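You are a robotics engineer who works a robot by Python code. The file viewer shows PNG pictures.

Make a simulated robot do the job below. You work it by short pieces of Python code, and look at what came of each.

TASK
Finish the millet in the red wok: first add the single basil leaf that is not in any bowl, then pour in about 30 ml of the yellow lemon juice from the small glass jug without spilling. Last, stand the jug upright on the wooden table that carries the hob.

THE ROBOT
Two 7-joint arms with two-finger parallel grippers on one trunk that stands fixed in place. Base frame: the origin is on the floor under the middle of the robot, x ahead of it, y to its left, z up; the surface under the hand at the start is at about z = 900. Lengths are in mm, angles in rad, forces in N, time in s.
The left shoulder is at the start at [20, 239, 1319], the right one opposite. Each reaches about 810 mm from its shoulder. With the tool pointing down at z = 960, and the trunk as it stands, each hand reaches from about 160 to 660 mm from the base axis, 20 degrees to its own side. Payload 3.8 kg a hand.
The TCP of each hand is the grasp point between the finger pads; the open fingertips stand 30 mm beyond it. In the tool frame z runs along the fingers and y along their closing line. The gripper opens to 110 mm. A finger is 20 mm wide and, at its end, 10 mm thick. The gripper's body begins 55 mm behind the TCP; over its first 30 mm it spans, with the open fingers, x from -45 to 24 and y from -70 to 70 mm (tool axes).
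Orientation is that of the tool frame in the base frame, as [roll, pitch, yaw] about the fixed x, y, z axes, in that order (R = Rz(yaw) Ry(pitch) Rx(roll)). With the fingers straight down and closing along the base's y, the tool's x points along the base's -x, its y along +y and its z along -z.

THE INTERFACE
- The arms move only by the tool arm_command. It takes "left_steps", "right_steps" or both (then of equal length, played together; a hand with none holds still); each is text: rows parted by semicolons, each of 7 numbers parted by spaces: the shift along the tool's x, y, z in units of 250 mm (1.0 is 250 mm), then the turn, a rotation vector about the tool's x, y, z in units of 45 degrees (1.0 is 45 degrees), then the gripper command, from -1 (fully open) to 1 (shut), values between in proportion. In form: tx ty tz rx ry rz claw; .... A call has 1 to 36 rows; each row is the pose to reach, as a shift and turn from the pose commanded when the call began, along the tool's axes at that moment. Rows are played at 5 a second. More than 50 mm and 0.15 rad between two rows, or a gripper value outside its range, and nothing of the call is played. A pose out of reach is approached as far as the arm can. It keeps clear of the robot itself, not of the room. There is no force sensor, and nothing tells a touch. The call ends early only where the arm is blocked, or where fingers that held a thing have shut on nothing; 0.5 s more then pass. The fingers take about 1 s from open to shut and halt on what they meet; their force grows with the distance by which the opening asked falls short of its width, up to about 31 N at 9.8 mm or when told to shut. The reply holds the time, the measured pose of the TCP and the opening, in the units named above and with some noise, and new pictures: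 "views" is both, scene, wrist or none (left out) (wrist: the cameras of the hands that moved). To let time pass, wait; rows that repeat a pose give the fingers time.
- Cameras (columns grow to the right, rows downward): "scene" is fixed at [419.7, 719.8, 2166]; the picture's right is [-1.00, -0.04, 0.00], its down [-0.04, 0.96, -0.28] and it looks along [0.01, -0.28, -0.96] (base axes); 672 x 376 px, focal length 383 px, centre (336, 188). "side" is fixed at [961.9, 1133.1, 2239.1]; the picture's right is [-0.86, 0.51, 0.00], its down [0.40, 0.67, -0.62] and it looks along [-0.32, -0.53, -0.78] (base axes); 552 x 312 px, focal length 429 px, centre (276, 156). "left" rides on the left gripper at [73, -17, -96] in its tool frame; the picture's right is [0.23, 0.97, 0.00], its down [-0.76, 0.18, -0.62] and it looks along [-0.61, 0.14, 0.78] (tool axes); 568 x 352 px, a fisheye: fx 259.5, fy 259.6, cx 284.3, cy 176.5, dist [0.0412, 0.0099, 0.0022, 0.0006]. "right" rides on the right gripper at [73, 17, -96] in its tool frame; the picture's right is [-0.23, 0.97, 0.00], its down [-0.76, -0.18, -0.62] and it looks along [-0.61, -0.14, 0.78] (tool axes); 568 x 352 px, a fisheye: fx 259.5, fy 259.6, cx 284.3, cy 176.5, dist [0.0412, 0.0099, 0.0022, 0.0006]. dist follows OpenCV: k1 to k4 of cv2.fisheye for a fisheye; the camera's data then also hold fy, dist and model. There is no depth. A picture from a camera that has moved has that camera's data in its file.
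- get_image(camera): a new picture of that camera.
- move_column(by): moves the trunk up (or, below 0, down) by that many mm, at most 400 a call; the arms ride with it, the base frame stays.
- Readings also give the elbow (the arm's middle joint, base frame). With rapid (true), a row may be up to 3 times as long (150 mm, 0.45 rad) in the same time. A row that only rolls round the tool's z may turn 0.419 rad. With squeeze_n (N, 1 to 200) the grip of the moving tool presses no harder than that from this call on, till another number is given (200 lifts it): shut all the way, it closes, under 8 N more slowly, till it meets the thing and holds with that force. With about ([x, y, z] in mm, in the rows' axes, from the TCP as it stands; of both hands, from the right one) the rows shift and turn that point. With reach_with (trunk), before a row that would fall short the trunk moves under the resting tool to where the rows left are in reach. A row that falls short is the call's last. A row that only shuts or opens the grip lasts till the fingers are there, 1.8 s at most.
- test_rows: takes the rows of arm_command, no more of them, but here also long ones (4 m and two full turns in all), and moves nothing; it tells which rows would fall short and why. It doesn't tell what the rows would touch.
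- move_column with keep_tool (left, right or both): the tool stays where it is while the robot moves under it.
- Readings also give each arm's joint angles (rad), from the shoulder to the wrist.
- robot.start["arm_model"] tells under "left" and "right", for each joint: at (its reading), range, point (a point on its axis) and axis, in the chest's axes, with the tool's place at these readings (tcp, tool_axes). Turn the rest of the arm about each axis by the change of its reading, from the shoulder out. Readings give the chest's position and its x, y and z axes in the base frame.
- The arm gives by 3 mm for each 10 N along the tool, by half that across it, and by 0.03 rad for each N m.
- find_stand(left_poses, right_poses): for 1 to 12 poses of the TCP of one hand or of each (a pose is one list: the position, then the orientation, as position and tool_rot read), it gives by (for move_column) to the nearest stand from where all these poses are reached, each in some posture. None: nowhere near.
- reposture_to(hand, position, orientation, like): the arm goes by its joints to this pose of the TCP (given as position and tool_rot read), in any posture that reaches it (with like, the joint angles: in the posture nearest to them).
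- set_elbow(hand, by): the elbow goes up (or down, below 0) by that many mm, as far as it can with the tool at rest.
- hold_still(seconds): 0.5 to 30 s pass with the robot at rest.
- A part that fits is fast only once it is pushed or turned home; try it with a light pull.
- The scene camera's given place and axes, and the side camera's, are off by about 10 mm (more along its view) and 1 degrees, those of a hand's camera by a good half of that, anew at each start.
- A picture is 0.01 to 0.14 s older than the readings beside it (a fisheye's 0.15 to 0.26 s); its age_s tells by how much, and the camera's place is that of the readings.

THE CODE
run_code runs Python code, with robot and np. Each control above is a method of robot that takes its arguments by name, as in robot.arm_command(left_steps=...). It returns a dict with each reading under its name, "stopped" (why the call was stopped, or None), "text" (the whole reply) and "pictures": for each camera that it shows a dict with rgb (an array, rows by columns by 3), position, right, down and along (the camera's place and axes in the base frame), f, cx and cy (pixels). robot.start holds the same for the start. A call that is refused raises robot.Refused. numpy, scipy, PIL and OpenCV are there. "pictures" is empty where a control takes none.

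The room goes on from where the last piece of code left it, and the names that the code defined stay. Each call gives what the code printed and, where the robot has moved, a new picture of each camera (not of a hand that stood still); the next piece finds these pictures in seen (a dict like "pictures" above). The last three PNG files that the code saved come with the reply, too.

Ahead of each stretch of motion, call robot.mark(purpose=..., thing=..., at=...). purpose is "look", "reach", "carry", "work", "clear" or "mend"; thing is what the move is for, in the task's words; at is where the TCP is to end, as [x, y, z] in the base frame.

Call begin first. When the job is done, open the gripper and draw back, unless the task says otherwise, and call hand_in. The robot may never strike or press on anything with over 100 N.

Request:
begin()

```text
The code runs in /workdir/runs/start0.
t: 0.0
left_position: [348.9, 411.5, 1393.5]
left_tool_rot: [3.141, -0.002, 3.141]
left_gripper_width: 110.2
left_joint angles: [-0.108, 2.204, 0.431, 1.695, 2.243, -1.733, 0.358]
left_elbow: [66.3, 488.2, 1518.3]
right_position: [415.1, 72.2, 1332.9]
right_tool_rot: [3.141, 0.001, 3.14]
right_gripper_width: 110.1
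right_joint angles: [1.897, -0.045, -1.349, 1.216, -1.325, 1.869, -1.805]
right_elbow: [321.5, -192.3, 1430.7]
trunk travel left (down, up): [-416.0, 154.0]
chest position: [-1.1, 0.1, 1318.1]
chest axes: [[1.0, 0.0, 0.0], [0.0, 1.0, 0.0], [0.0, 0.0, 1.0]]
at 0 s; pictures: scene, right, left, side
```

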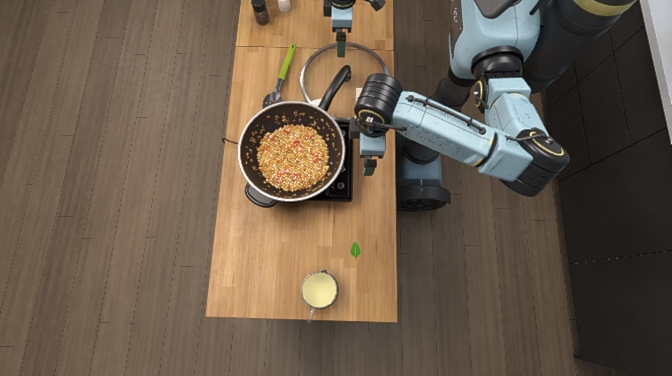

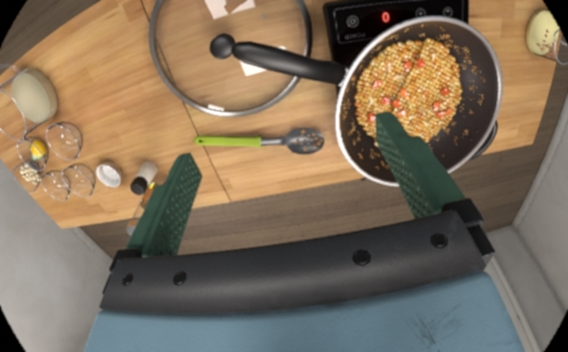

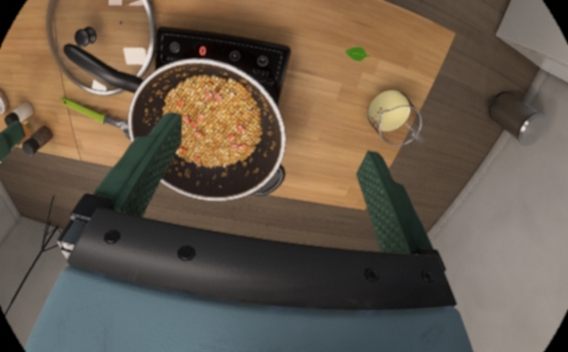

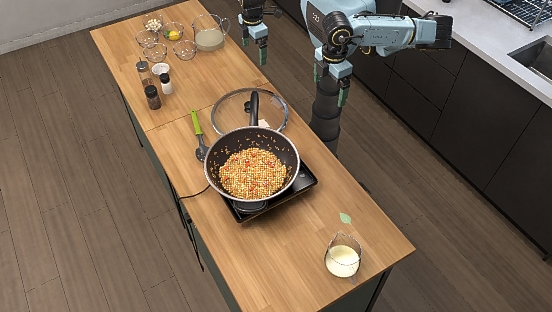

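```python
from PIL import Image
import cv2, json
S=robot.start
print(S.keys())
print(S['text'])
for k,v in S['pictures'].items():
    print(k,{a:(b if a!='rgb' else b.shape) for a,b in v.items()})
print(S['arm_model'])
def crop(p,box,s,name):
    im=Image.fromarray(p['rgb'] if isinstance(p,dict) else p).crop(box)
    im=im.resize((im.width*s,im.height*s),Image.BICUBIC); im.save(name)
P=S['pictures']
crop(P['scene'],(280,230,400,340),8,'a.png')
crop(P['side'],(300,200,400,300),8,'b.png')
crop(P['left'],(330,35,450,165),8,'c.png')
```

```text
dict_keys(['stopped', 'text', 't', 'left_position', 'left_tool_rot', 'left_gripper_width', 'left_joint angles', 'left_elbow', 'right_position', 'right_tool_rot', 'right_gripper_width', 'right_joint angles', 'right_elbow', 'trunk travel left (down, up)', 'chest position', 'chest axes', 'pictures', 'arm_model'])
t: 0.0
left_position: [348.9, 411.5, 1393.5]
left_tool_rot: [3.141, -0.002, 3.141]
left_gripper_width: 110.2
left_joint angles: [-0.108, 2.204, 0.431, 1.695, 2.243, -1.733, 0.358]
left_elbow: [66.3, 488.2, 1518.3]
right_position: [415.1, 72.2, 1332.9]
right_tool_rot: [3.141, 0.001, 3.14]
right_gripper_width: 110.1
right_joint angles: [1.897, -0.045, -1.349, 1.216, -1.325, 1.869, -1.805]
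right_elbow: [321.5, -192.3, 1430.7]
trunk travel left (down, up): [-416.0, 154.0]
chest position: [-1.1, 0.1, 1318.1]
chest axes: [[1.0, 0.0, 0.0], [0.0, 1.0, 0.0], [0.0, 0.0, 1.0]]
scene {'position': array([ 419.7,  719.8, 2166. ]), 'right': array([-0.9993, -0.0381,  0.    ]), 'down': array([-0.0366,  0.9602, -0.2771]), 'along': array([ 0.0106, -0.2769, -0.9608]), 'f': 383.1, 'cx': 336.0, 'cy': 188.0, 'age_s': 0.104, 'rgb': (376, 672, 3)}
right {'position': array([ 342.2,   90.3, 1429.6]), 'right': array([2.265e-01, 9.740e-01, 7.000e-04]), 'down': array([ 0.7616, -0.1775,  0.6233]), 'along': array([ 0.6072, -0.1407, -0.782 ]), 'f': 259.5, 'cx': 284.3, 'cy': 176.5, 'fy': 259.6, 'dist': array([0.0412, 0.0099, 0.0022, 0.0006]), 'model': 'fisheye', 'age_s': 0.21, 'rgb': (352, 568, 3)}
left {'position': array([ 274.6,  395. , 1488. ]), 'right': array([-2.261e-01,  9.741e-01,  9.000e-04]), 'down': array([0.7624, 0.1764, 0.6227]), 'along': array([ 0.6064,  0.1415, -0.7825]), 'f': 259.5, 'cx': 284.3, 'cy': 176.5, 'fy': 259.6, 'dist': array([0.0412, 0.0099, 0.0022, 0.0006]), 'model': 'fisheye', 'age_s': 0.186, 'rgb': (352, 568, 3)}
side {'position': array([ 961.9, 1133.1, 2239.1]), 'right': array([-0.8582,  0.5133,  0.    ]), 'down': array([ 0.4024,  0.6728, -0.6209]), 'along': array([-0.3187, -0.5329, -0.7839]), 'f': 428.6, 'cx': 276.0, 'cy': 156.0, 'age_s': 0.13, 'rgb': (312, 552, 3)}
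{'left': {'at': [-0.10821, 2.20505, 0.43057, 1.69506, 2.24222, -1.73294, 0.35744], 'range': [[-1.15192, 2.96706], [-0.40143, 2.56563], [-2.56563, 2.56563], [0.03491, 2.51327], [-2.86234, 2.86234], [-2.00713, 2.00713], [-3.00197, 3.00197]], 'point': [[20.0, 169.8, 0.0], [20.0, 238.8, 0.0], [26.2, 316.7, 57.0], [68.4, 491.2, 196.9], [161.8, 481.1, 230.4], [348.9, 411.2, 263.1], [348.9, 411.2, 208.1]], 'axis': [[0.0, -1.0, 0.0], [0.9942, 0.0, -0.1079], [-0.064, -0.8055, -0.5891], [0.3359, 0.5385, -0.7728], [-0.9245, 0.3452, -0.1614], [-0.3498, -0.9368, 0.0001], [0.0001, 0.0, 1.0]], 'slides': [False, False, False, False, False, False, False], 'tcp': [348.9, 411.2, 73.1], 'tool_axes': [[-1.0, 0.0, 0.0001], [0.0, 1.0, 0.0], [-0.0001, 0.0, -1.0]]}, 'right': {'at': [1.8977, -0.04555, -1.34862, 1.21649, -1.32436, 1.86872, -1.80554], 'range': [[-1.15192, 2.96706], [-0.40143, 2.56563], [-2.56563, 2.56563], [0.03491, 2.51327], [-2.86234, 2.86234], [-2.00713, 2.00713], [-3.00197, 3.00197]], 'point': [[20.0, -169.8, 0.0], [20.0, -238.8, 0.0], [111.5, -234.4, 31.0], [321.7, -195.3, 109.2], [370.2, -115.5, 144.1], [415.2, 72.6, 203.5], [415.2, 72.6, 148.5]], 'axis': [[0.0, -1.0, 0.0], [0.3212, 0.0, -0.947], [0.946, 0.0455, 0.3209], [-0.3038, -0.2201, 0.927], [0.2223, 0.9297, 0.2936], [-0.9726, 0.2327, -0.0003], [0.0003, 0.0, -1.0]], 'slides': [False, False, False, False, False, False, False], 'tcp': [415.3, 72.6, 13.5], 'tool_axes': [[-1.0, 0.0001, -0.0003], [0.0001, 1.0, 0.0], [0.0003, 0.0, -1.0]]}}
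at 0 s; pictures: a.png, b.png, c.png
```

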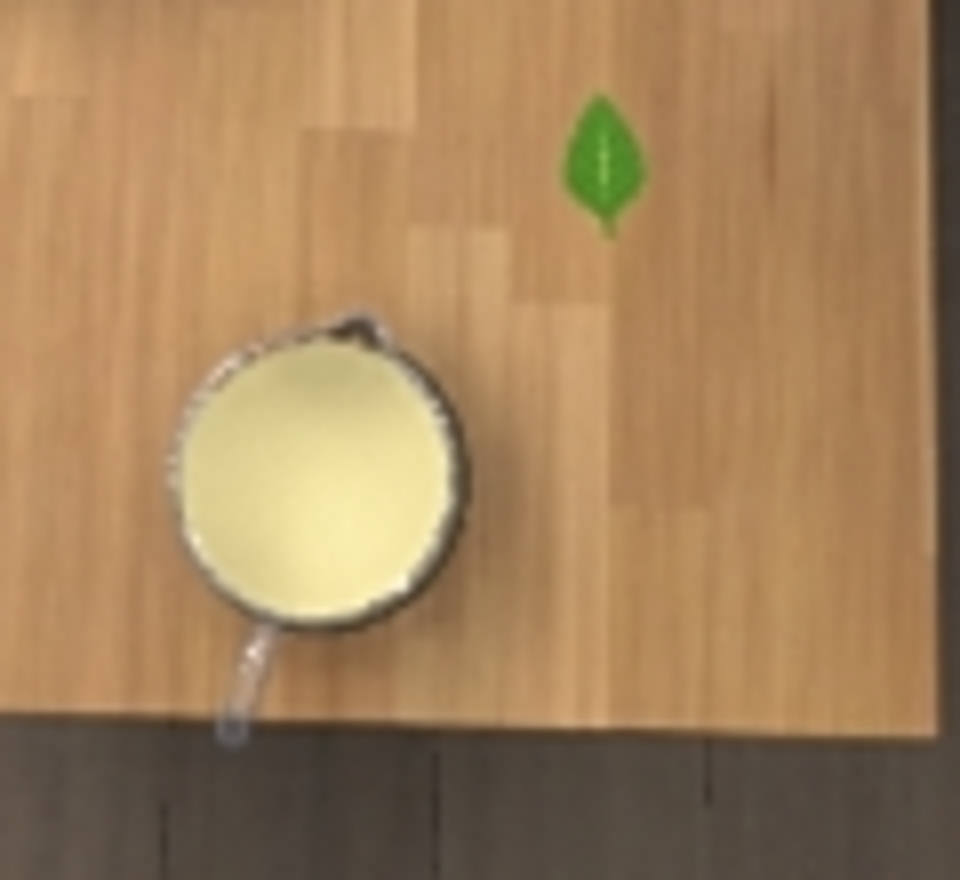

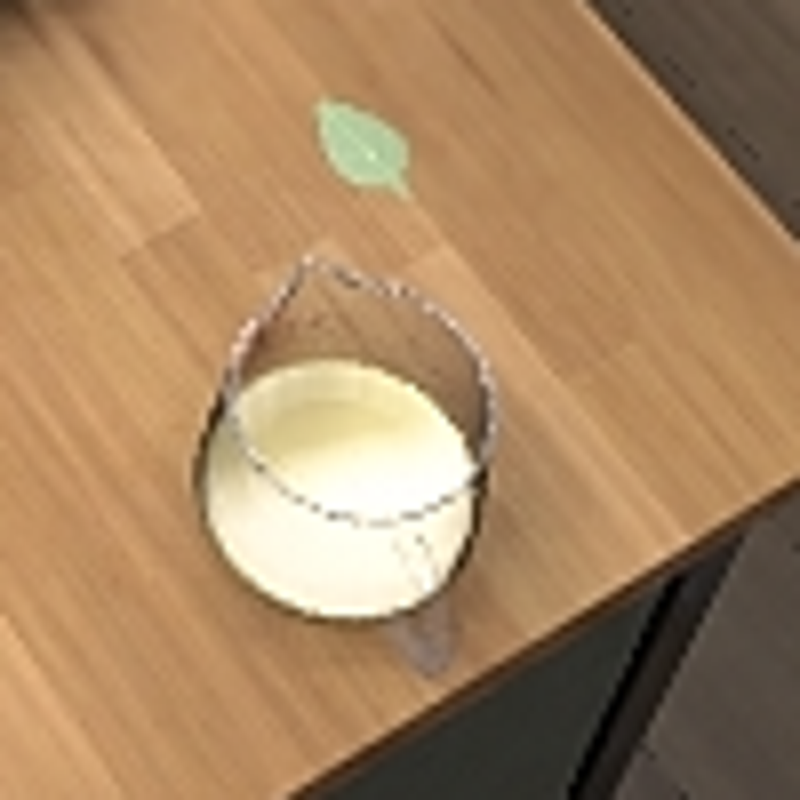

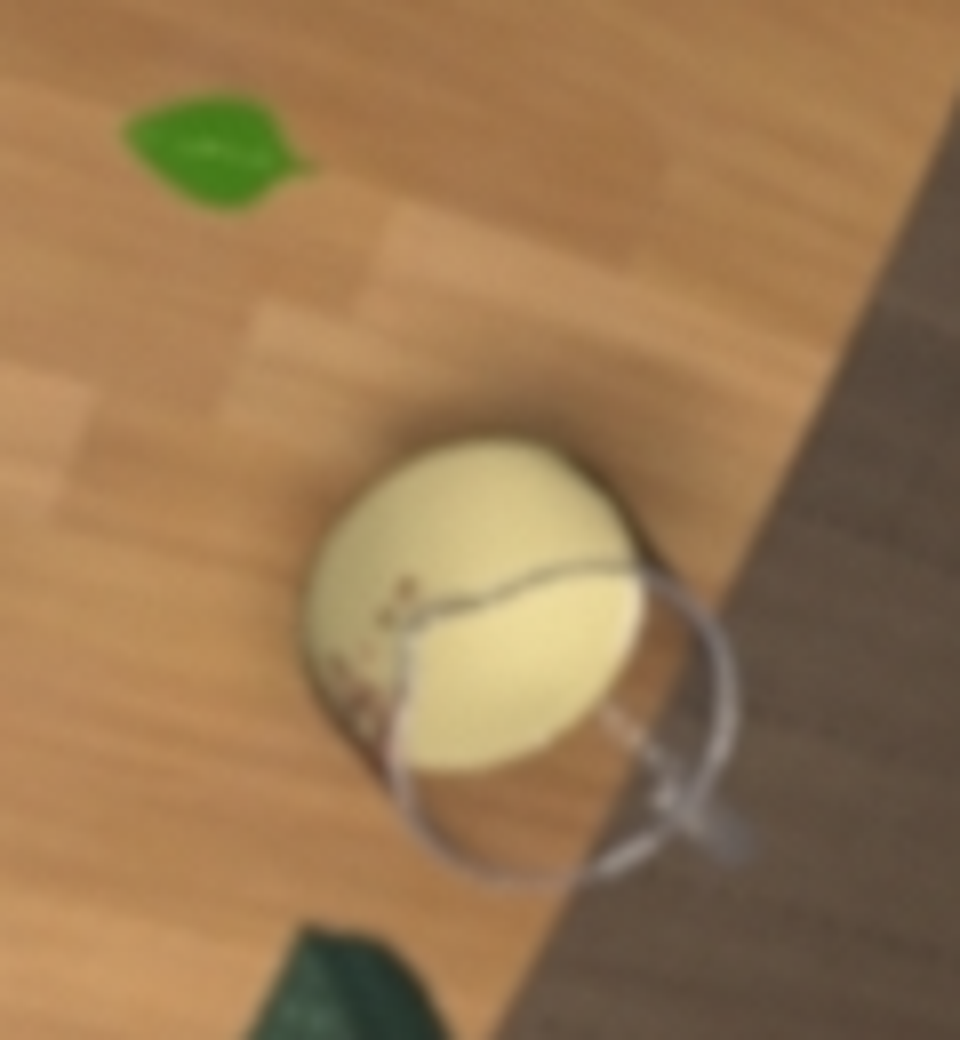

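```python
def avg(cam,n=8):
    ps=[robot.get_image(camera=cam)['pictures'][cam] for i in range(n)]
    p=dict(ps[-1]); p['rgbf']=np.mean([q['rgb'].astype(float) for q in ps],0); p['rgb']=p['rgbf'].round().astype(np.uint8)
    for k in ['position','right','down','along']: p[k]=np.mean([q[k] for q in ps],0)
    return p
A0={c:avg(c,6) for c in ['scene','side','left','right']}
crop(A0['side'],(120,0,250,120),8,'a.png')
crop(A0['right'],(0,50,170,230),6,'b.png')
crop(A0['side'],(180,70,420,310),4,'c.png')
```

```text
at 0 s; pictures: a.png, b.png, c.png
```

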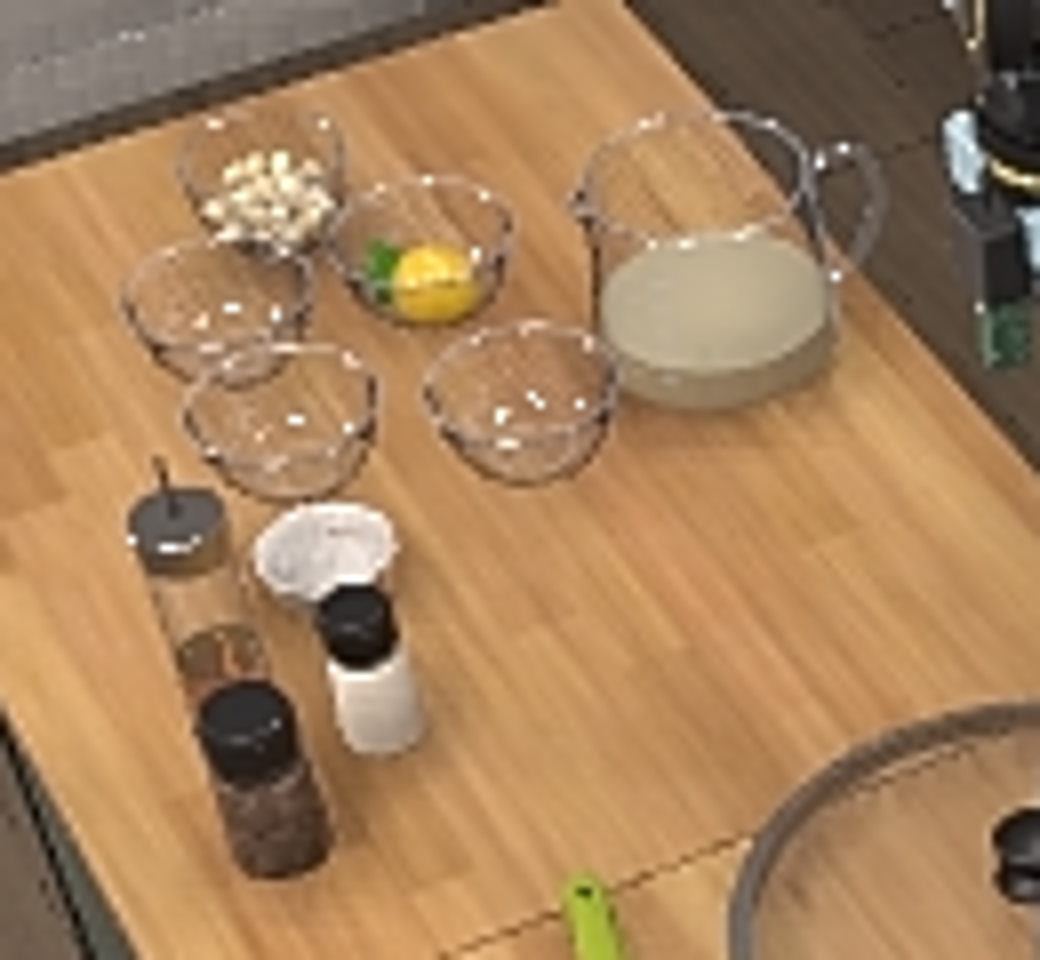

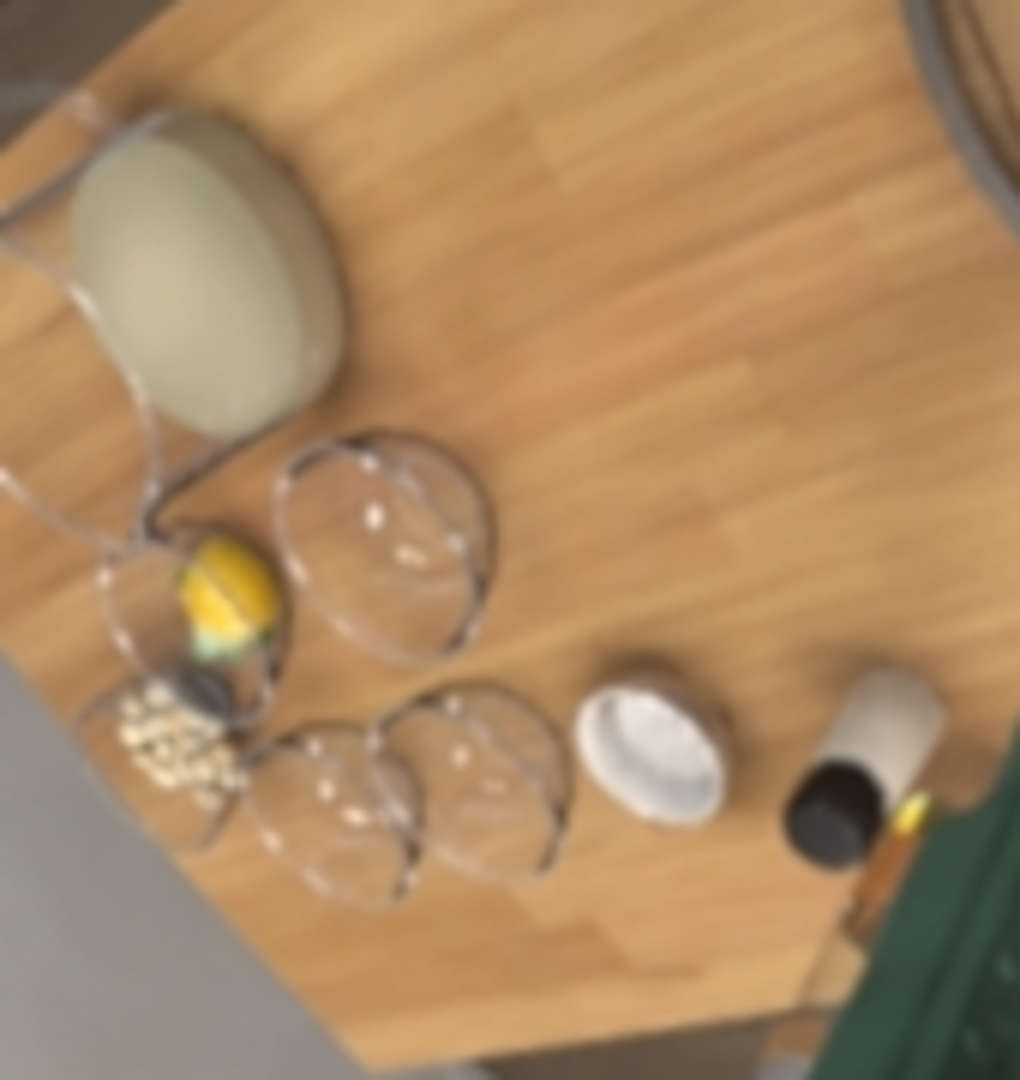

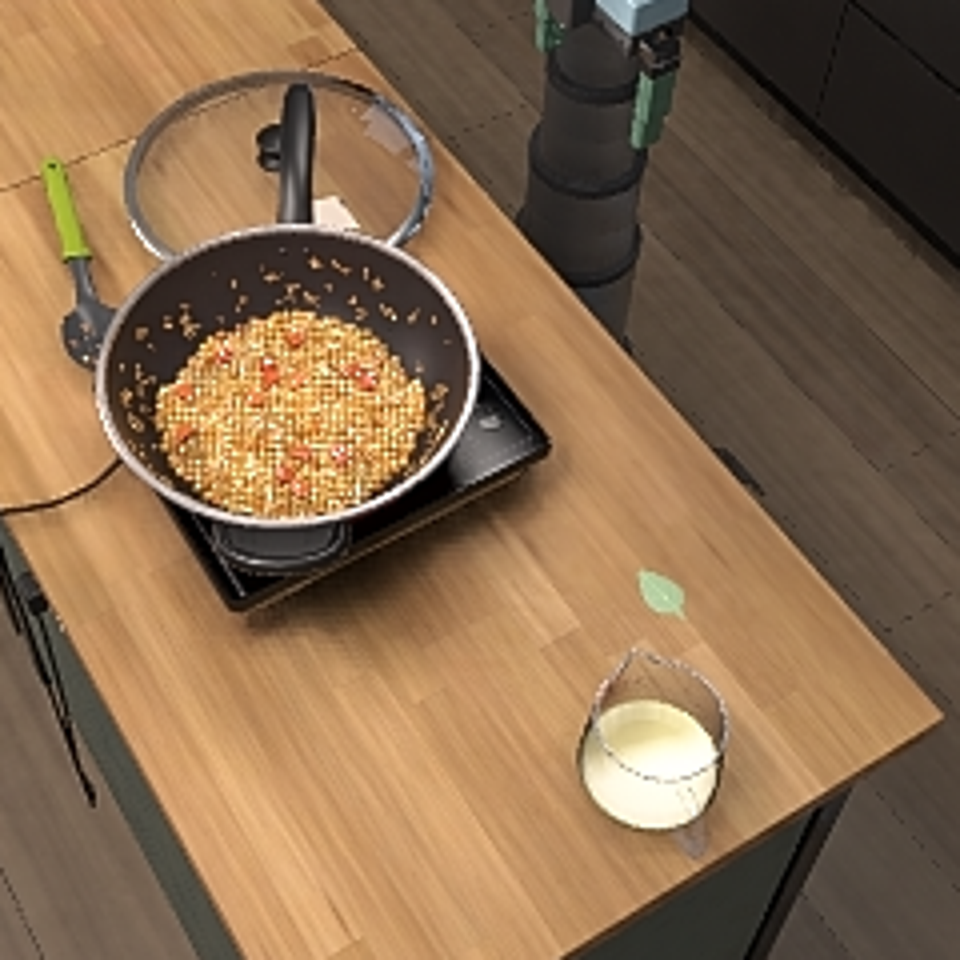

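```python
from scipy.spatial.transform import Rotation as Rot
from scipy.optimize import least_squares
np.set_printoptions(precision=2,suppress=True,linewidth=150)
def camR(p):
    M=np.array([p['right'],p['down'],p['along']]).T
    u,s,vt=np.linalg.svd(M); return u@vt
def ray(p,uv):
    uv=np.asarray(uv,float)
    x=(uv[...,0]-p['cx'])/p['f']; y=(uv[...,1]-p['cy'])/p.get('fy',p['f'])
    if p.get('model')=='fisheye':
        td=np.hypot(x,y)+1e-12; k=p['dist']; t=td.copy()
        for i in range(15):
            t=t-(t*(1+k[0]*t**2+k[1]*t**4+k[2]*t**6+k[3]*t**8)-td)/(1+3*k[0]*t**2+5*k[1]*t**4+7*k[2]*t**6+9*k[3]*t**8)
        d=np.stack([x/td*np.sin(t),y/td*np.sin(t),np.cos(t)],-1)
    else:
        d=np.stack([x,y,np.ones_like(x)],-1); d/=np.linalg.norm(d,axis=-1,keepdims=True)
    return d@camR(p).T
def proj(p,X):
    c=(np.asarray(X,float)-p['position'])@camR(p)
    if p.get('model')=='fisheye':
        r=np.hypot(c[...,0],c[...,1])+1e-12; t=np.arctan2(r,c[...,2]); k=p['dist']
        td=t*(1+k[0]*t**2+k[1]*t**4+k[2]*t**6+k[3]*t**8)
        return np.stack([p['cx']+p['f']*td*c[...,0]/r,p['cy']+p['fy']*td*c[...,1]/r],-1)
    return np.stack([p['cx']+p['f']*c[...,0]/c[...,2],p['cy']+p['f']*c[...,1]/c[...,2]],-1)
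def onz(p,uv,z):
    d=ray(p,uv); return p['position']+d*((z-p['position'][2])/d[...,2])[...,None]
def tri(obs):
    A=np.zeros((3,3));b=np.zeros(3)
    for p,uv in obs:
        d=ray(p,uv); M=np.eye(3)-np.outer(d,d); A+=M; b+=M@p['position']
    X=np.linalg.solve(A,b); return X,[ (proj(p,X)-uv).round(1) for p,uv in obs]
sc,sd,lf,rt=[A0[c] for c in ['scene','side','left','right']]
def cv(box,s,xy): return np.array(box[:2])+np.array(xy)/s
pts={'leaftip':((601,92),(320,100),(122,133)),'stem':((611,238),(408,197),(315,168)),'spout':((362,315),(312,260),(408,620))}
for k,(a,b,c) in pts.items():
    o=[(sc,cv((280,230),8,a)),(sd,cv((300,200),8,b)),(lf,cv((330,35),8,c))]
    print(k,tri(o),[onz(p,uv,900) for p,uv in o])
crop(sc,(190,0,430,340),4,'a.png')
crop(lf,(0,0,568,352),3,'b.png')
crop(rt,(0,0,568,352),3,'c.png')
```

```text
leaftip (array([355.7 , 550.85, 896.68]), [array([2.2, 4.6]), array([-3., -2.]), array([-1.7,  0.5])]) [array([363.44, 536.51, 900.  ]), array([352.79, 564.62, 900.  ]), array([353.14, 553.29, 900.  ])]
stem (array([349.6 , 609.81, 892.29]), [array([2.3, 4.6]), array([-3., -2.]), array([-1.8,  0.6])]) [array([357.92, 595.92, 900.  ]), array([348.76, 624.75, 900.  ]), array([346.  , 610.55, 900.  ])]
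spout (array([445.82, 649.11, 985.38]), [array([3. , 4.4]), array([-3.7, -1.7]), array([-1.1,  0.8])]) [array([457.99, 630.56, 900.  ]), array([403.61, 628.22, 900.  ]), array([472.  , 694.11, 900.  ])]
at 0 s; pictures: a.png, b.png, c.png
```

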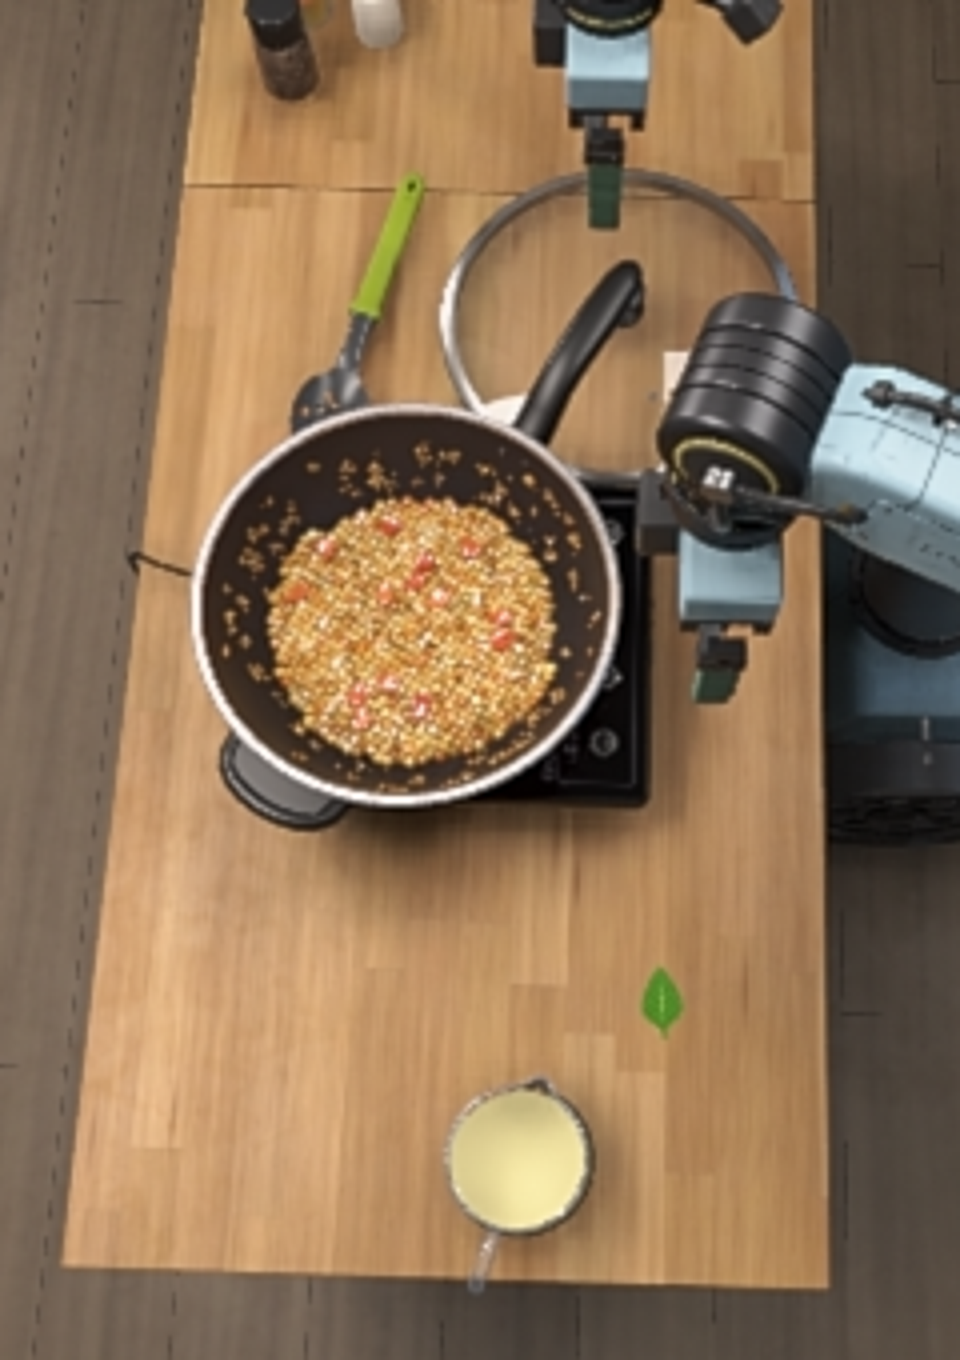

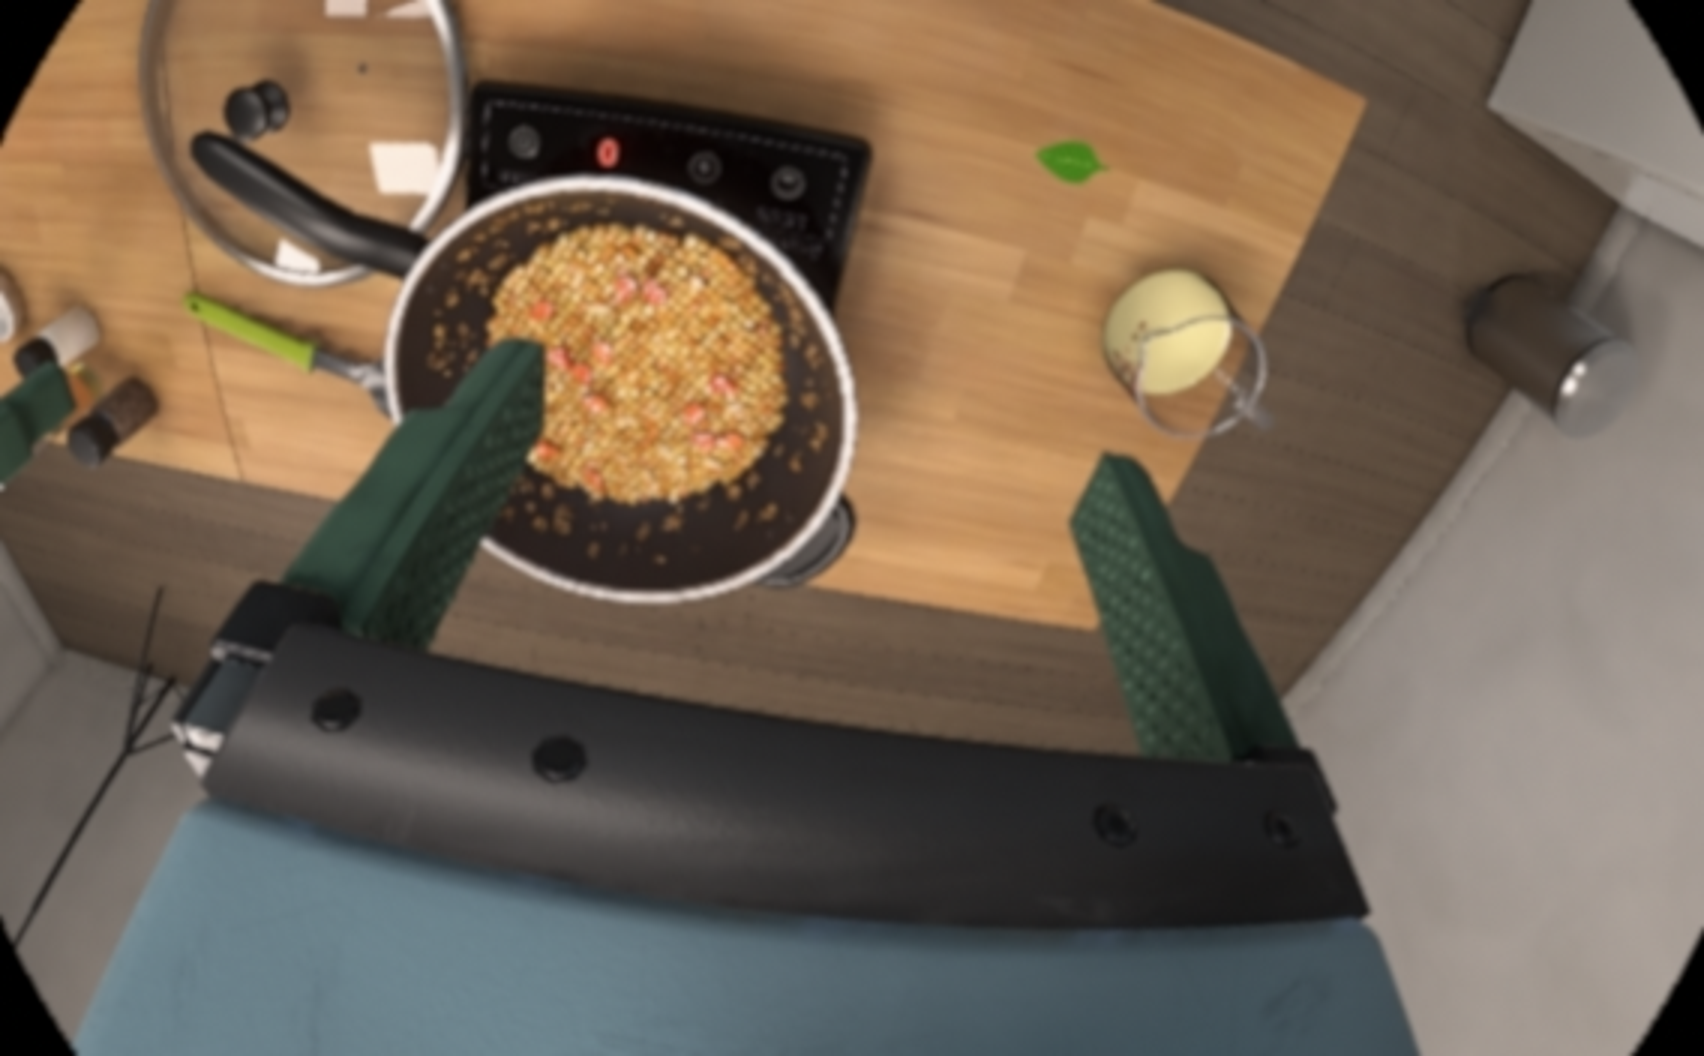

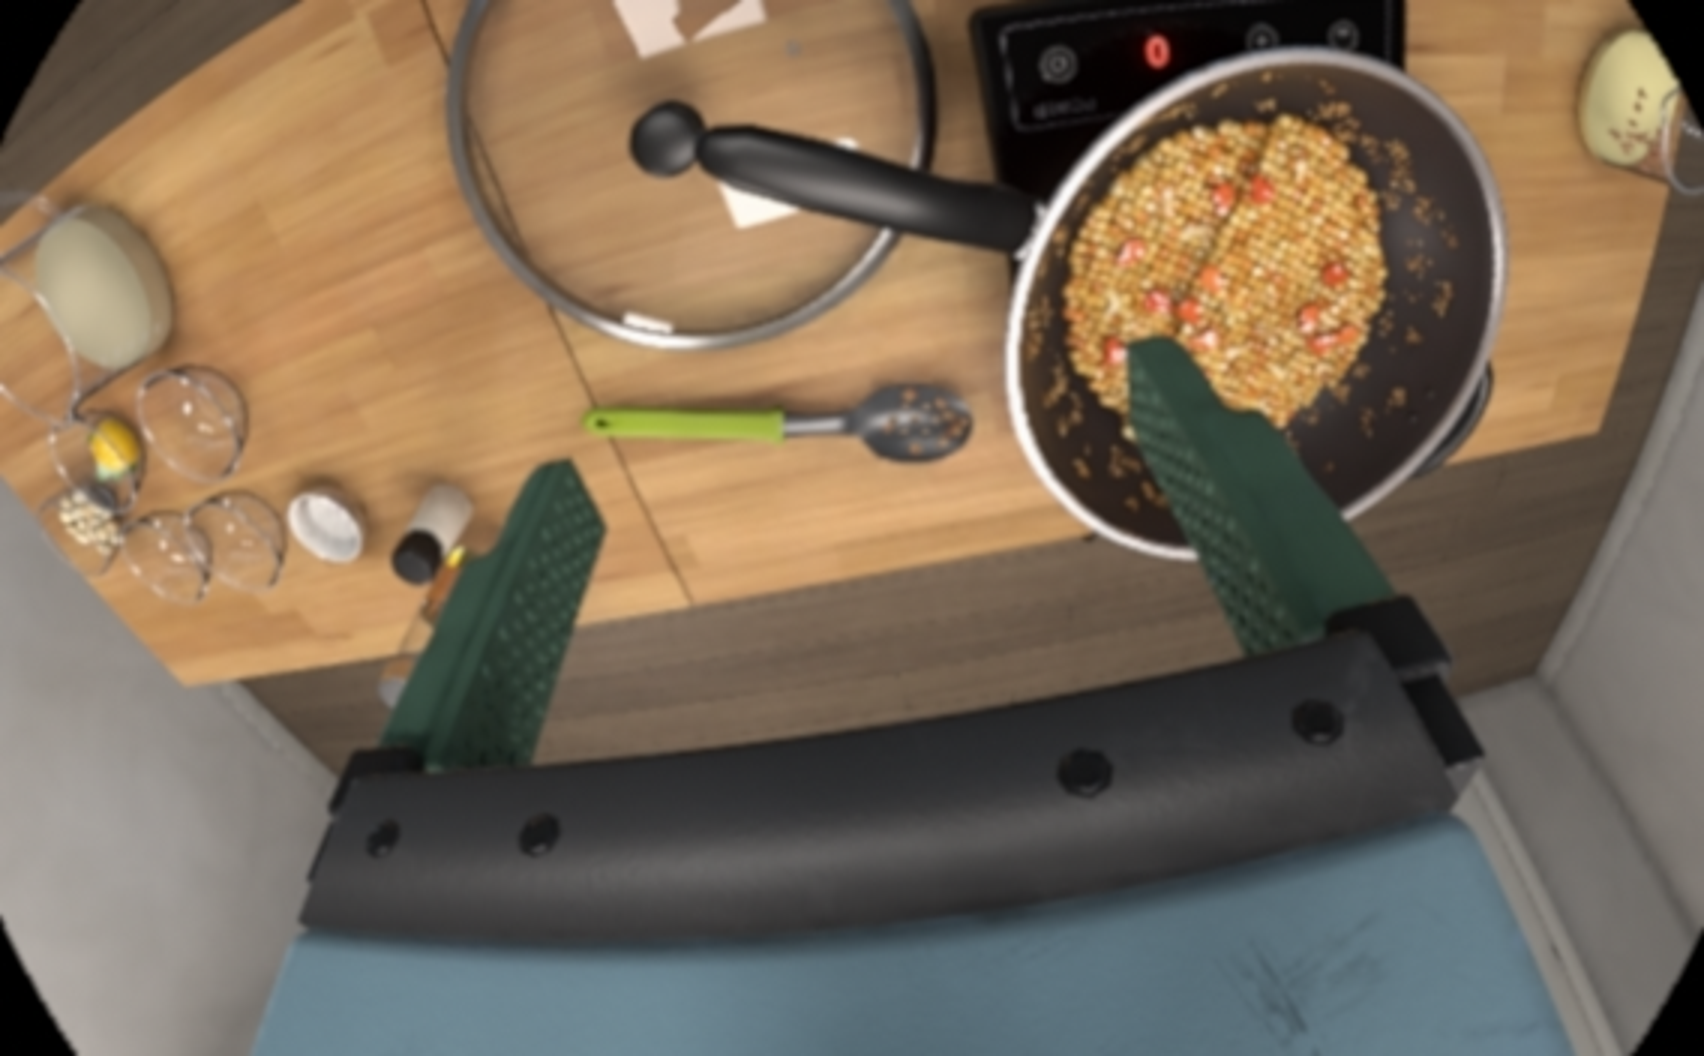

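```python
def S4(x,y): return ('scene',cv((190,0),4,(x,y)))
def D4(x,y): return ('side',cv((180,70),4,(x,y)))
def L3(x,y): return ('L0',cv((0,0),3,(x,y)))
def R3(x,y): return ('R0',cv((0,0),3,(x,y)))
F={
'c1':(1,[S4(829,1288),D4(943,715),L3(1367,99)]),
'c2':(1,[S4(62,1266),R3(1598,432)]),
's1':(1,[S4(184,186),L3(241,480),R3(693,603)]),
's2':(1,[S4(814,201),D4(358,50)]),
'spoon':(0,[S4(412,186),D4(52,165),L3(195,305),R3(602,423)]),
't1':(0,[S4(471,549),D4(295,338),L3(540,311),R3(1130,251)]),
't2':(0,[S4(501,618),D4(357,371),L3(625,289),R3(1223,196)]),
't3':(0,[S4(503,638),D4(368,381),L3(653,294),R3(1262,189)]),
't4':(0,[S4(421,707),D4(342,456),L3(721,384),R3(1335,273)]),
't5':(0,[S4(389,684),D4(301,455),L3(692,413),R3(1311,319)]),
't6':(0,[S4(326,547),D4(222,354),L3(546,451)]),
't7':(0,[S4(388,595),D4(257,400),L3(596,403),R3(1206,339)]),
'btn':(0,[S4(604,742),D4(489,422),L3(788,182),R3(1343,35)]),
'vent':(0,[S4(653,397),L3(362,69),R3(793,48)]),
}
for k,(a,b,c) in pts.items():
    F[k]=(0,[('scene',cv((280,230),8,a)),('side',cv((300,200),8,b)),('L0',cv((330,35),8,c))])
V={'scene':('scene',sc),'side':('side',sd),'L0':('left',lf),'R0':('right',rt)}
CN=['scene','side','left','right']
def corr(p,c):
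    q=dict(p); R=camR(p); q['position']=p['position']+R@c[:3]
    R2=R@Rot.from_rotvec(c[3:]).as_matrix(); q['right'],q['down'],q['along']=R2.T; return q
def BA(verbose=True):
    global CAL,XP,ZT
    ks=list(F)
    X0=[tri([(V[v][1],uv) for v,uv in F[k][1]])[0] for k in ks]
    def res(x):
        c={n:x[6*i:6*i+6] for i,n in enumerate(CN)}; r=[]
        for n in CN:
            s=1 if n in('scene','side') else .55
            r+=list(c[n][:3]/(np.array([6,6,10])*s))+list(c[n][3:]/(0.011*s))
        r.append((x[24]-900)/5)
        W={v:corr(p,c[n]) for v,(n,p) in V.items()}
        for i,k in enumerate(ks):
            X=x[25+3*i:28+3*i]
            if F[k][0]: r.append((X[2]-x[24])/.3)
            for v,uv in F[k][1]: r+=list((proj(W[v],X)-uv)/.5)
        return np.array(r)
    s=least_squares(res,np.r_[np.zeros(24),900,np.ravel(X0)],loss='soft_l1',f_scale=2,x_scale='jac')
    x=s.x; CAL={n:x[6*i:6*i+6] for i,n in enumerate(CN)}; ZT=x[24]
    XP={k:x[25+3*i:28+3*i] for i,k in enumerate(ks)}
    sg=np.sqrt(np.diag(np.linalg.inv(s.jac.T@s.jac)))
    for n in CN: print(n,CAL[n][:3],np.degrees(CAL[n][3:]))
    print('ZT',ZT,sg[24])
    if verbose:
      for k in ks: print(k,XP[k],[np.abs(proj(corr(V[v][1],CAL[V[v][0]]),XP[k])-uv).max().round(1) for v,uv in F[k][1]])
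BA()
def C(v): return corr(V[v][1],CAL[V[v][0]])
crop(sc,(295,262,345,328),16,'a.png')
crop(sd,(318,226,370,290),16,'b.png')
crop(lf,(362,84,430,152),15,'c.png')
```

```text
scene [ 4.6   2.22 -0.4 ] [-0.62  0.3   0.28]
side [-4.55  0.11  6.9 ] [ 0.26 -0.06 -0.09]
left [ 0.54  1.17 -1.5 ] [-0.1   0.04 -0.15]
right [-0.23  0.43 -1.25] [-0.62  0.17  0.01]
ZT 897.5634239769729 4.045051361818965
c1 [215.51 800.5  897.59] [np.float64(0.1), np.float64(0.2), np.float64(0.3)]
c2 [817.18 802.47 897.53] [np.float64(0.2), np.float64(0.3)]
s1 [ 821.14 -178.33  897.56] [np.float64(0.3), np.float64(0.4), np.float64(0.3)]
s2 [ 219.73 -180.91  897.56] [np.float64(0.1), np.float64(0.2)]
spoon [ 602.7  -175.32  909.6 ] [np.float64(0.2), np.float64(0.3), np.float64(0.2), np.float64(0.2)]
t1 [521.28 222.84 986.32] [np.float64(0.4), np.float64(0.2), np.float64(0.3), np.float64(0.2)]
t2 [493.38 284.55 987.25] [np.float64(0.2), np.float64(0.7), np.float64(0.3), np.float64(0.3)]
t3 [489.95 306.18 995.49] [np.float64(0.5), np.float64(0.3), np.float64(0.3), np.float64(0.4)]
t4 [552.41 363.31 991.97] [np.float64(0.2), np.float64(0.2), np.float64(0.3), np.float64(0.1)]
t5 [581.28 345.57 994.16] [np.float64(0.6), np.float64(0.4), np.float64(0.7), np.float64(0.6)]
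t6 [ 606.91  246.35 1038.54] [np.float64(7.5), np.float64(1.0), np.float64(0.5)]
t7 [586.92 270.38 992.09] [np.float64(0.5), np.float64(0.3), np.float64(0.2), np.float64(0.1)]
btn [405.28 381.34 962.33] [np.float64(0.4), np.float64(0.4), np.float64(0.1), np.float64(0.2)]
vent [370.65  48.55 930.82] [np.float64(0.2), np.float64(0.1), np.float64(0.1)]
leaftip [353.5  553.53 901.77] [np.float64(0.3), np.float64(0.2), np.float64(0.1)]
stem [347.25 612.27 897.24] [np.float64(0.1), np.float64(0.1), np.float64(0.1)]
spout [443.26 650.93 989.07] [np.float64(0.7), np.float64(0.5), np.float64(0.2)]
at 0 s; pictures: a.png, b.png, c.png
```

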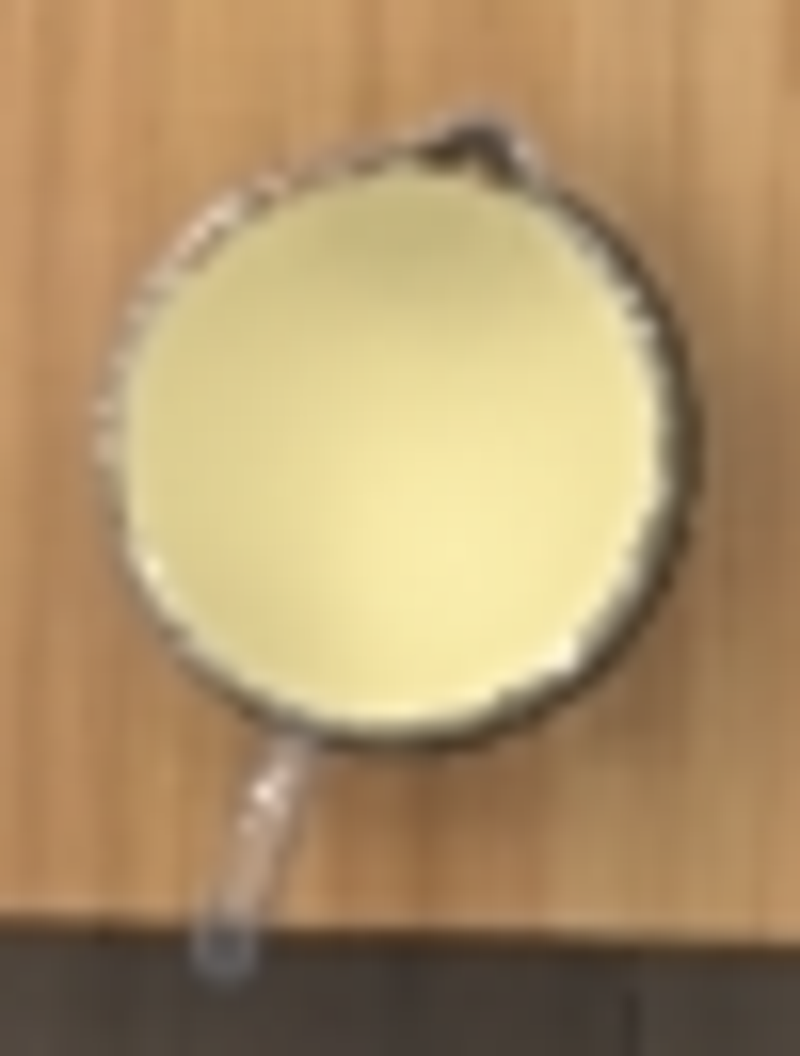

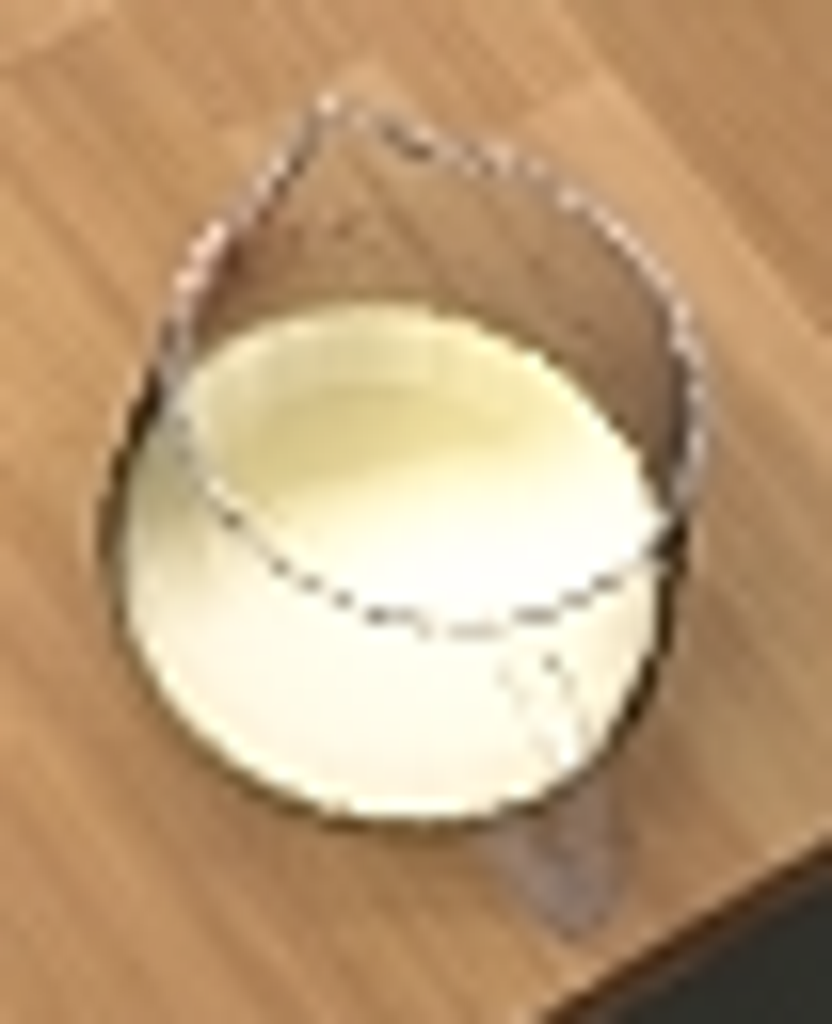

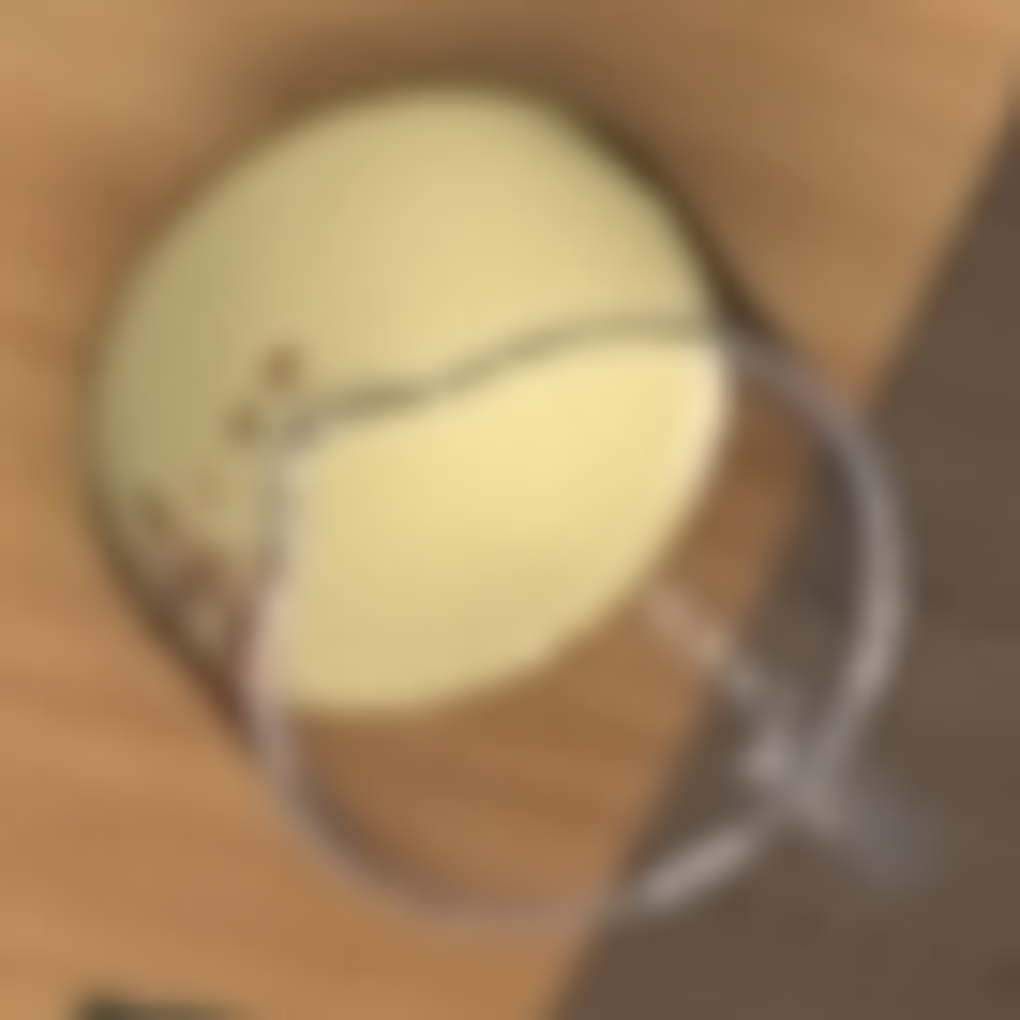

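```python
del F['t6']; BA(False)
def fitcirc(obs,x0):
    def res(x):
        r=[]
        for p,uvs in obs:
            X=onz(p,np.array(uvs),x[2]); r+=list(np.hypot(X[:,0]-x[0],X[:,1]-x[1])-x[3])
        return r
    s=least_squares(res,x0); return s.x,np.std(s.fun)
a=lambda l:[cv((295,262),16,q) for q in l]; b=lambda l:[cv((318,226),16,q) for q in l]; c=lambda l:[cv((362,84),15,q) for q in l]
print('rim',fitcirc([(C('side'),b([(175,380),(230,518),(340,600),(470,628),(600,585),(690,480),(690,350),(610,220)])),(C('L0'),c([(260,700),(330,860),(500,920),(700,870),(860,700),(885,560),(800,390),(640,325)]))],[450,700,990,50]))
print('liq',fitcirc([(C('scene'),a([(125,450),(400,175),(668,450),(390,728),(200,650),(590,250)])),(C('side'),b([(200,365),(280,318),(380,302),(500,335),(600,415),(650,500)])),(C('L0'),c([(300,708),(400,712),(530,670),(630,580),(700,470),(727,380)]))],[450,700,940,50]))
print('outer',onz(C('scene'),np.array(a([(95,450),(705,450),(400,755),(220,980),(295,745),(485,105)])),940))
print('handle',tri([(C('scene'),a([(222,965)])[0]),(C('L0'),c([(915,870)])[0])]))
print('wok',fitcirc([(C('scene'),[S4(*q)[1] for q in [(198,600),(400,410),(616,600),(400,800),(260,745),(555,460)]]),(C('side'),[D4(*q)[1] for q in [(101,380),(290,229),(476,370),(290,523)]]),(C('L0'),[L3(*q)[1] for q in [(393,360),(590,183),(850,420),(650,597)]])],[560,280,1060,150]))
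print('food',fitcirc([(C('scene'),[S4(*q)[1] for q in [(270,620),(410,498),(555,630),(410,766)]]),(C('L0'),[L3(*q)[1] for q in [(490,330),(620,226),(785,370),(640,502)]]),(C('R0'),[R3(*q)[1] for q in [(1068,290),(1260,118),(1385,260)]])],[560,280,990,110]))
for v in ['scene','side','L0']:
    p=C(v); im=p['rgbf']; g=im[...,1]-im[...,0]
    u0=proj(p,[350,582,900]); yy,xx=np.mgrid[:im.shape[0],:im.shape[1]]
    m=(g>-5)&(np.hypot(xx-u0[0],yy-u0[1])<14)
    X=onz(p,np.stack([xx[m]+.5,yy[m]+.5],-1),900); w,e=np.linalg.eigh(np.cov(X[:,:2].T))
    print(v,X.mean(0),4*np.sqrt(w),e[:,1])
```

```text
scene [ 2.56  2.4  -0.82] [-0.61  0.39  0.24]
side [-3.4  -1.26  6.71] [ 0.23 -0.08 -0.  ]
left [ 0.5   0.94 -1.36] [-0.09  0.04 -0.14]
right [-0.12  0.42 -1.32] [-0.6   0.17 -0.  ]
ZT 897.213435452687 4.077551684086367
rim (array([460.75, 710.84, 989.72,  51.7 ]), np.float64(0.5188197450140433))
liq (array([460.72, 711.2 , 917.08,  53.65]), np.float64(0.9846128238046662))
outer [[519.1  713.82 940.  ]
 [401.3  710.02 940.  ]
 [457.78 768.11 940.  ]
 [490.02 809.74 940.  ]
 [477.89 766.93 940.  ]
 [446.39 646.06 940.  ]]
handle (array([488.87, 804.44, 971.  ]), [array([-0.3, -0.2]), array([ 0.3, -0.3])])
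wok (array([ 562.27,  293.98, 1051.06,  161.83]), np.float64(1.4095614449932088))
food (array([565.05, 294.87, 982.44, 116.09]), np.float64(0.9273593585361004))
scene [350.83 581.6  900.  ] [33.15 49.  ] [-0.09  1.  ]
side [350.63 582.1  900.  ] [31.33 47.45] [-0.11  0.99]
L0 [350.51 581.46 900.  ] [32.07 49.02] [-0.1  1. ]
at 0 s; pictures: none, as the robot has not moved
```

```python
def eul(e): return Rot.from_euler('xyz',e).as_matrix()
def meas(n=10):
    rs=[robot.get_image(camera='left') for i in range(n)]
    P_=np.array([r['left_position'] for r in rs]); R_=Rot.from_euler('xyz',[r['left_tool_rot'] for r in rs])
    return P_.mean(0),R_.mean().as_matrix(),P_.std(0),rs[-1]
r=robot.get_image(camera='left'); print(r['text'])
try:
    m=meas(); print(m[:3])
except Exception as e: print('ERR',e)
def Rz(a): return Rot.from_euler('z',a,degrees=True).as_matrix()
def Rax(ax,a): ax=np.array(ax,float); return Rot.from_rotvec(ax/np.linalg.norm(ax)*np.radians(a)).as_matrix()
RD=np.diag([-1.,1,-1])
AM=S['arm_model']['left']
def fk(q,cz=1319.):
    R=np.eye(3);t=np.zeros(3);ps=[]
    for i in range(7):
        p=np.array(AM['point'][i]);ax=np.array(AM['axis'][i]);ax/=np.linalg.norm(ax)
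        ps.append(R@p+t+[0,0,cz])
        Ri=Rot.from_rotvec(ax*(q[i]-AM['at'][i])).as_matrix()
        t=t+R@(p-Ri@p);R=R@Ri
    return R@np.array(AM['tcp'])+t+[0,0,cz],R@np.array(AM['tool_axes']).T,np.array(ps)
print(fk(S['left_joint angles']))
```

```text
taken
ERR 'left_position'
(array([ 348.83,  411.11, 1392.11]), array([[-1., -0.,  0.],
       [-0.,  1., -0.],
       [-0., -0., -1.]]), array([[  20.  ,  169.8 , 1319.  ],
       [  20.  ,  238.8 , 1319.  ],
       [  26.18,  316.76, 1375.92],
       [  68.33,  491.4 , 1515.66],
       [ 161.71,  481.33, 1549.22],
       [ 348.78,  411.45, 1582.11],
       [ 348.79,  411.35, 1527.11]]))
at 0 s; pictures: none, as the robot has not moved
```

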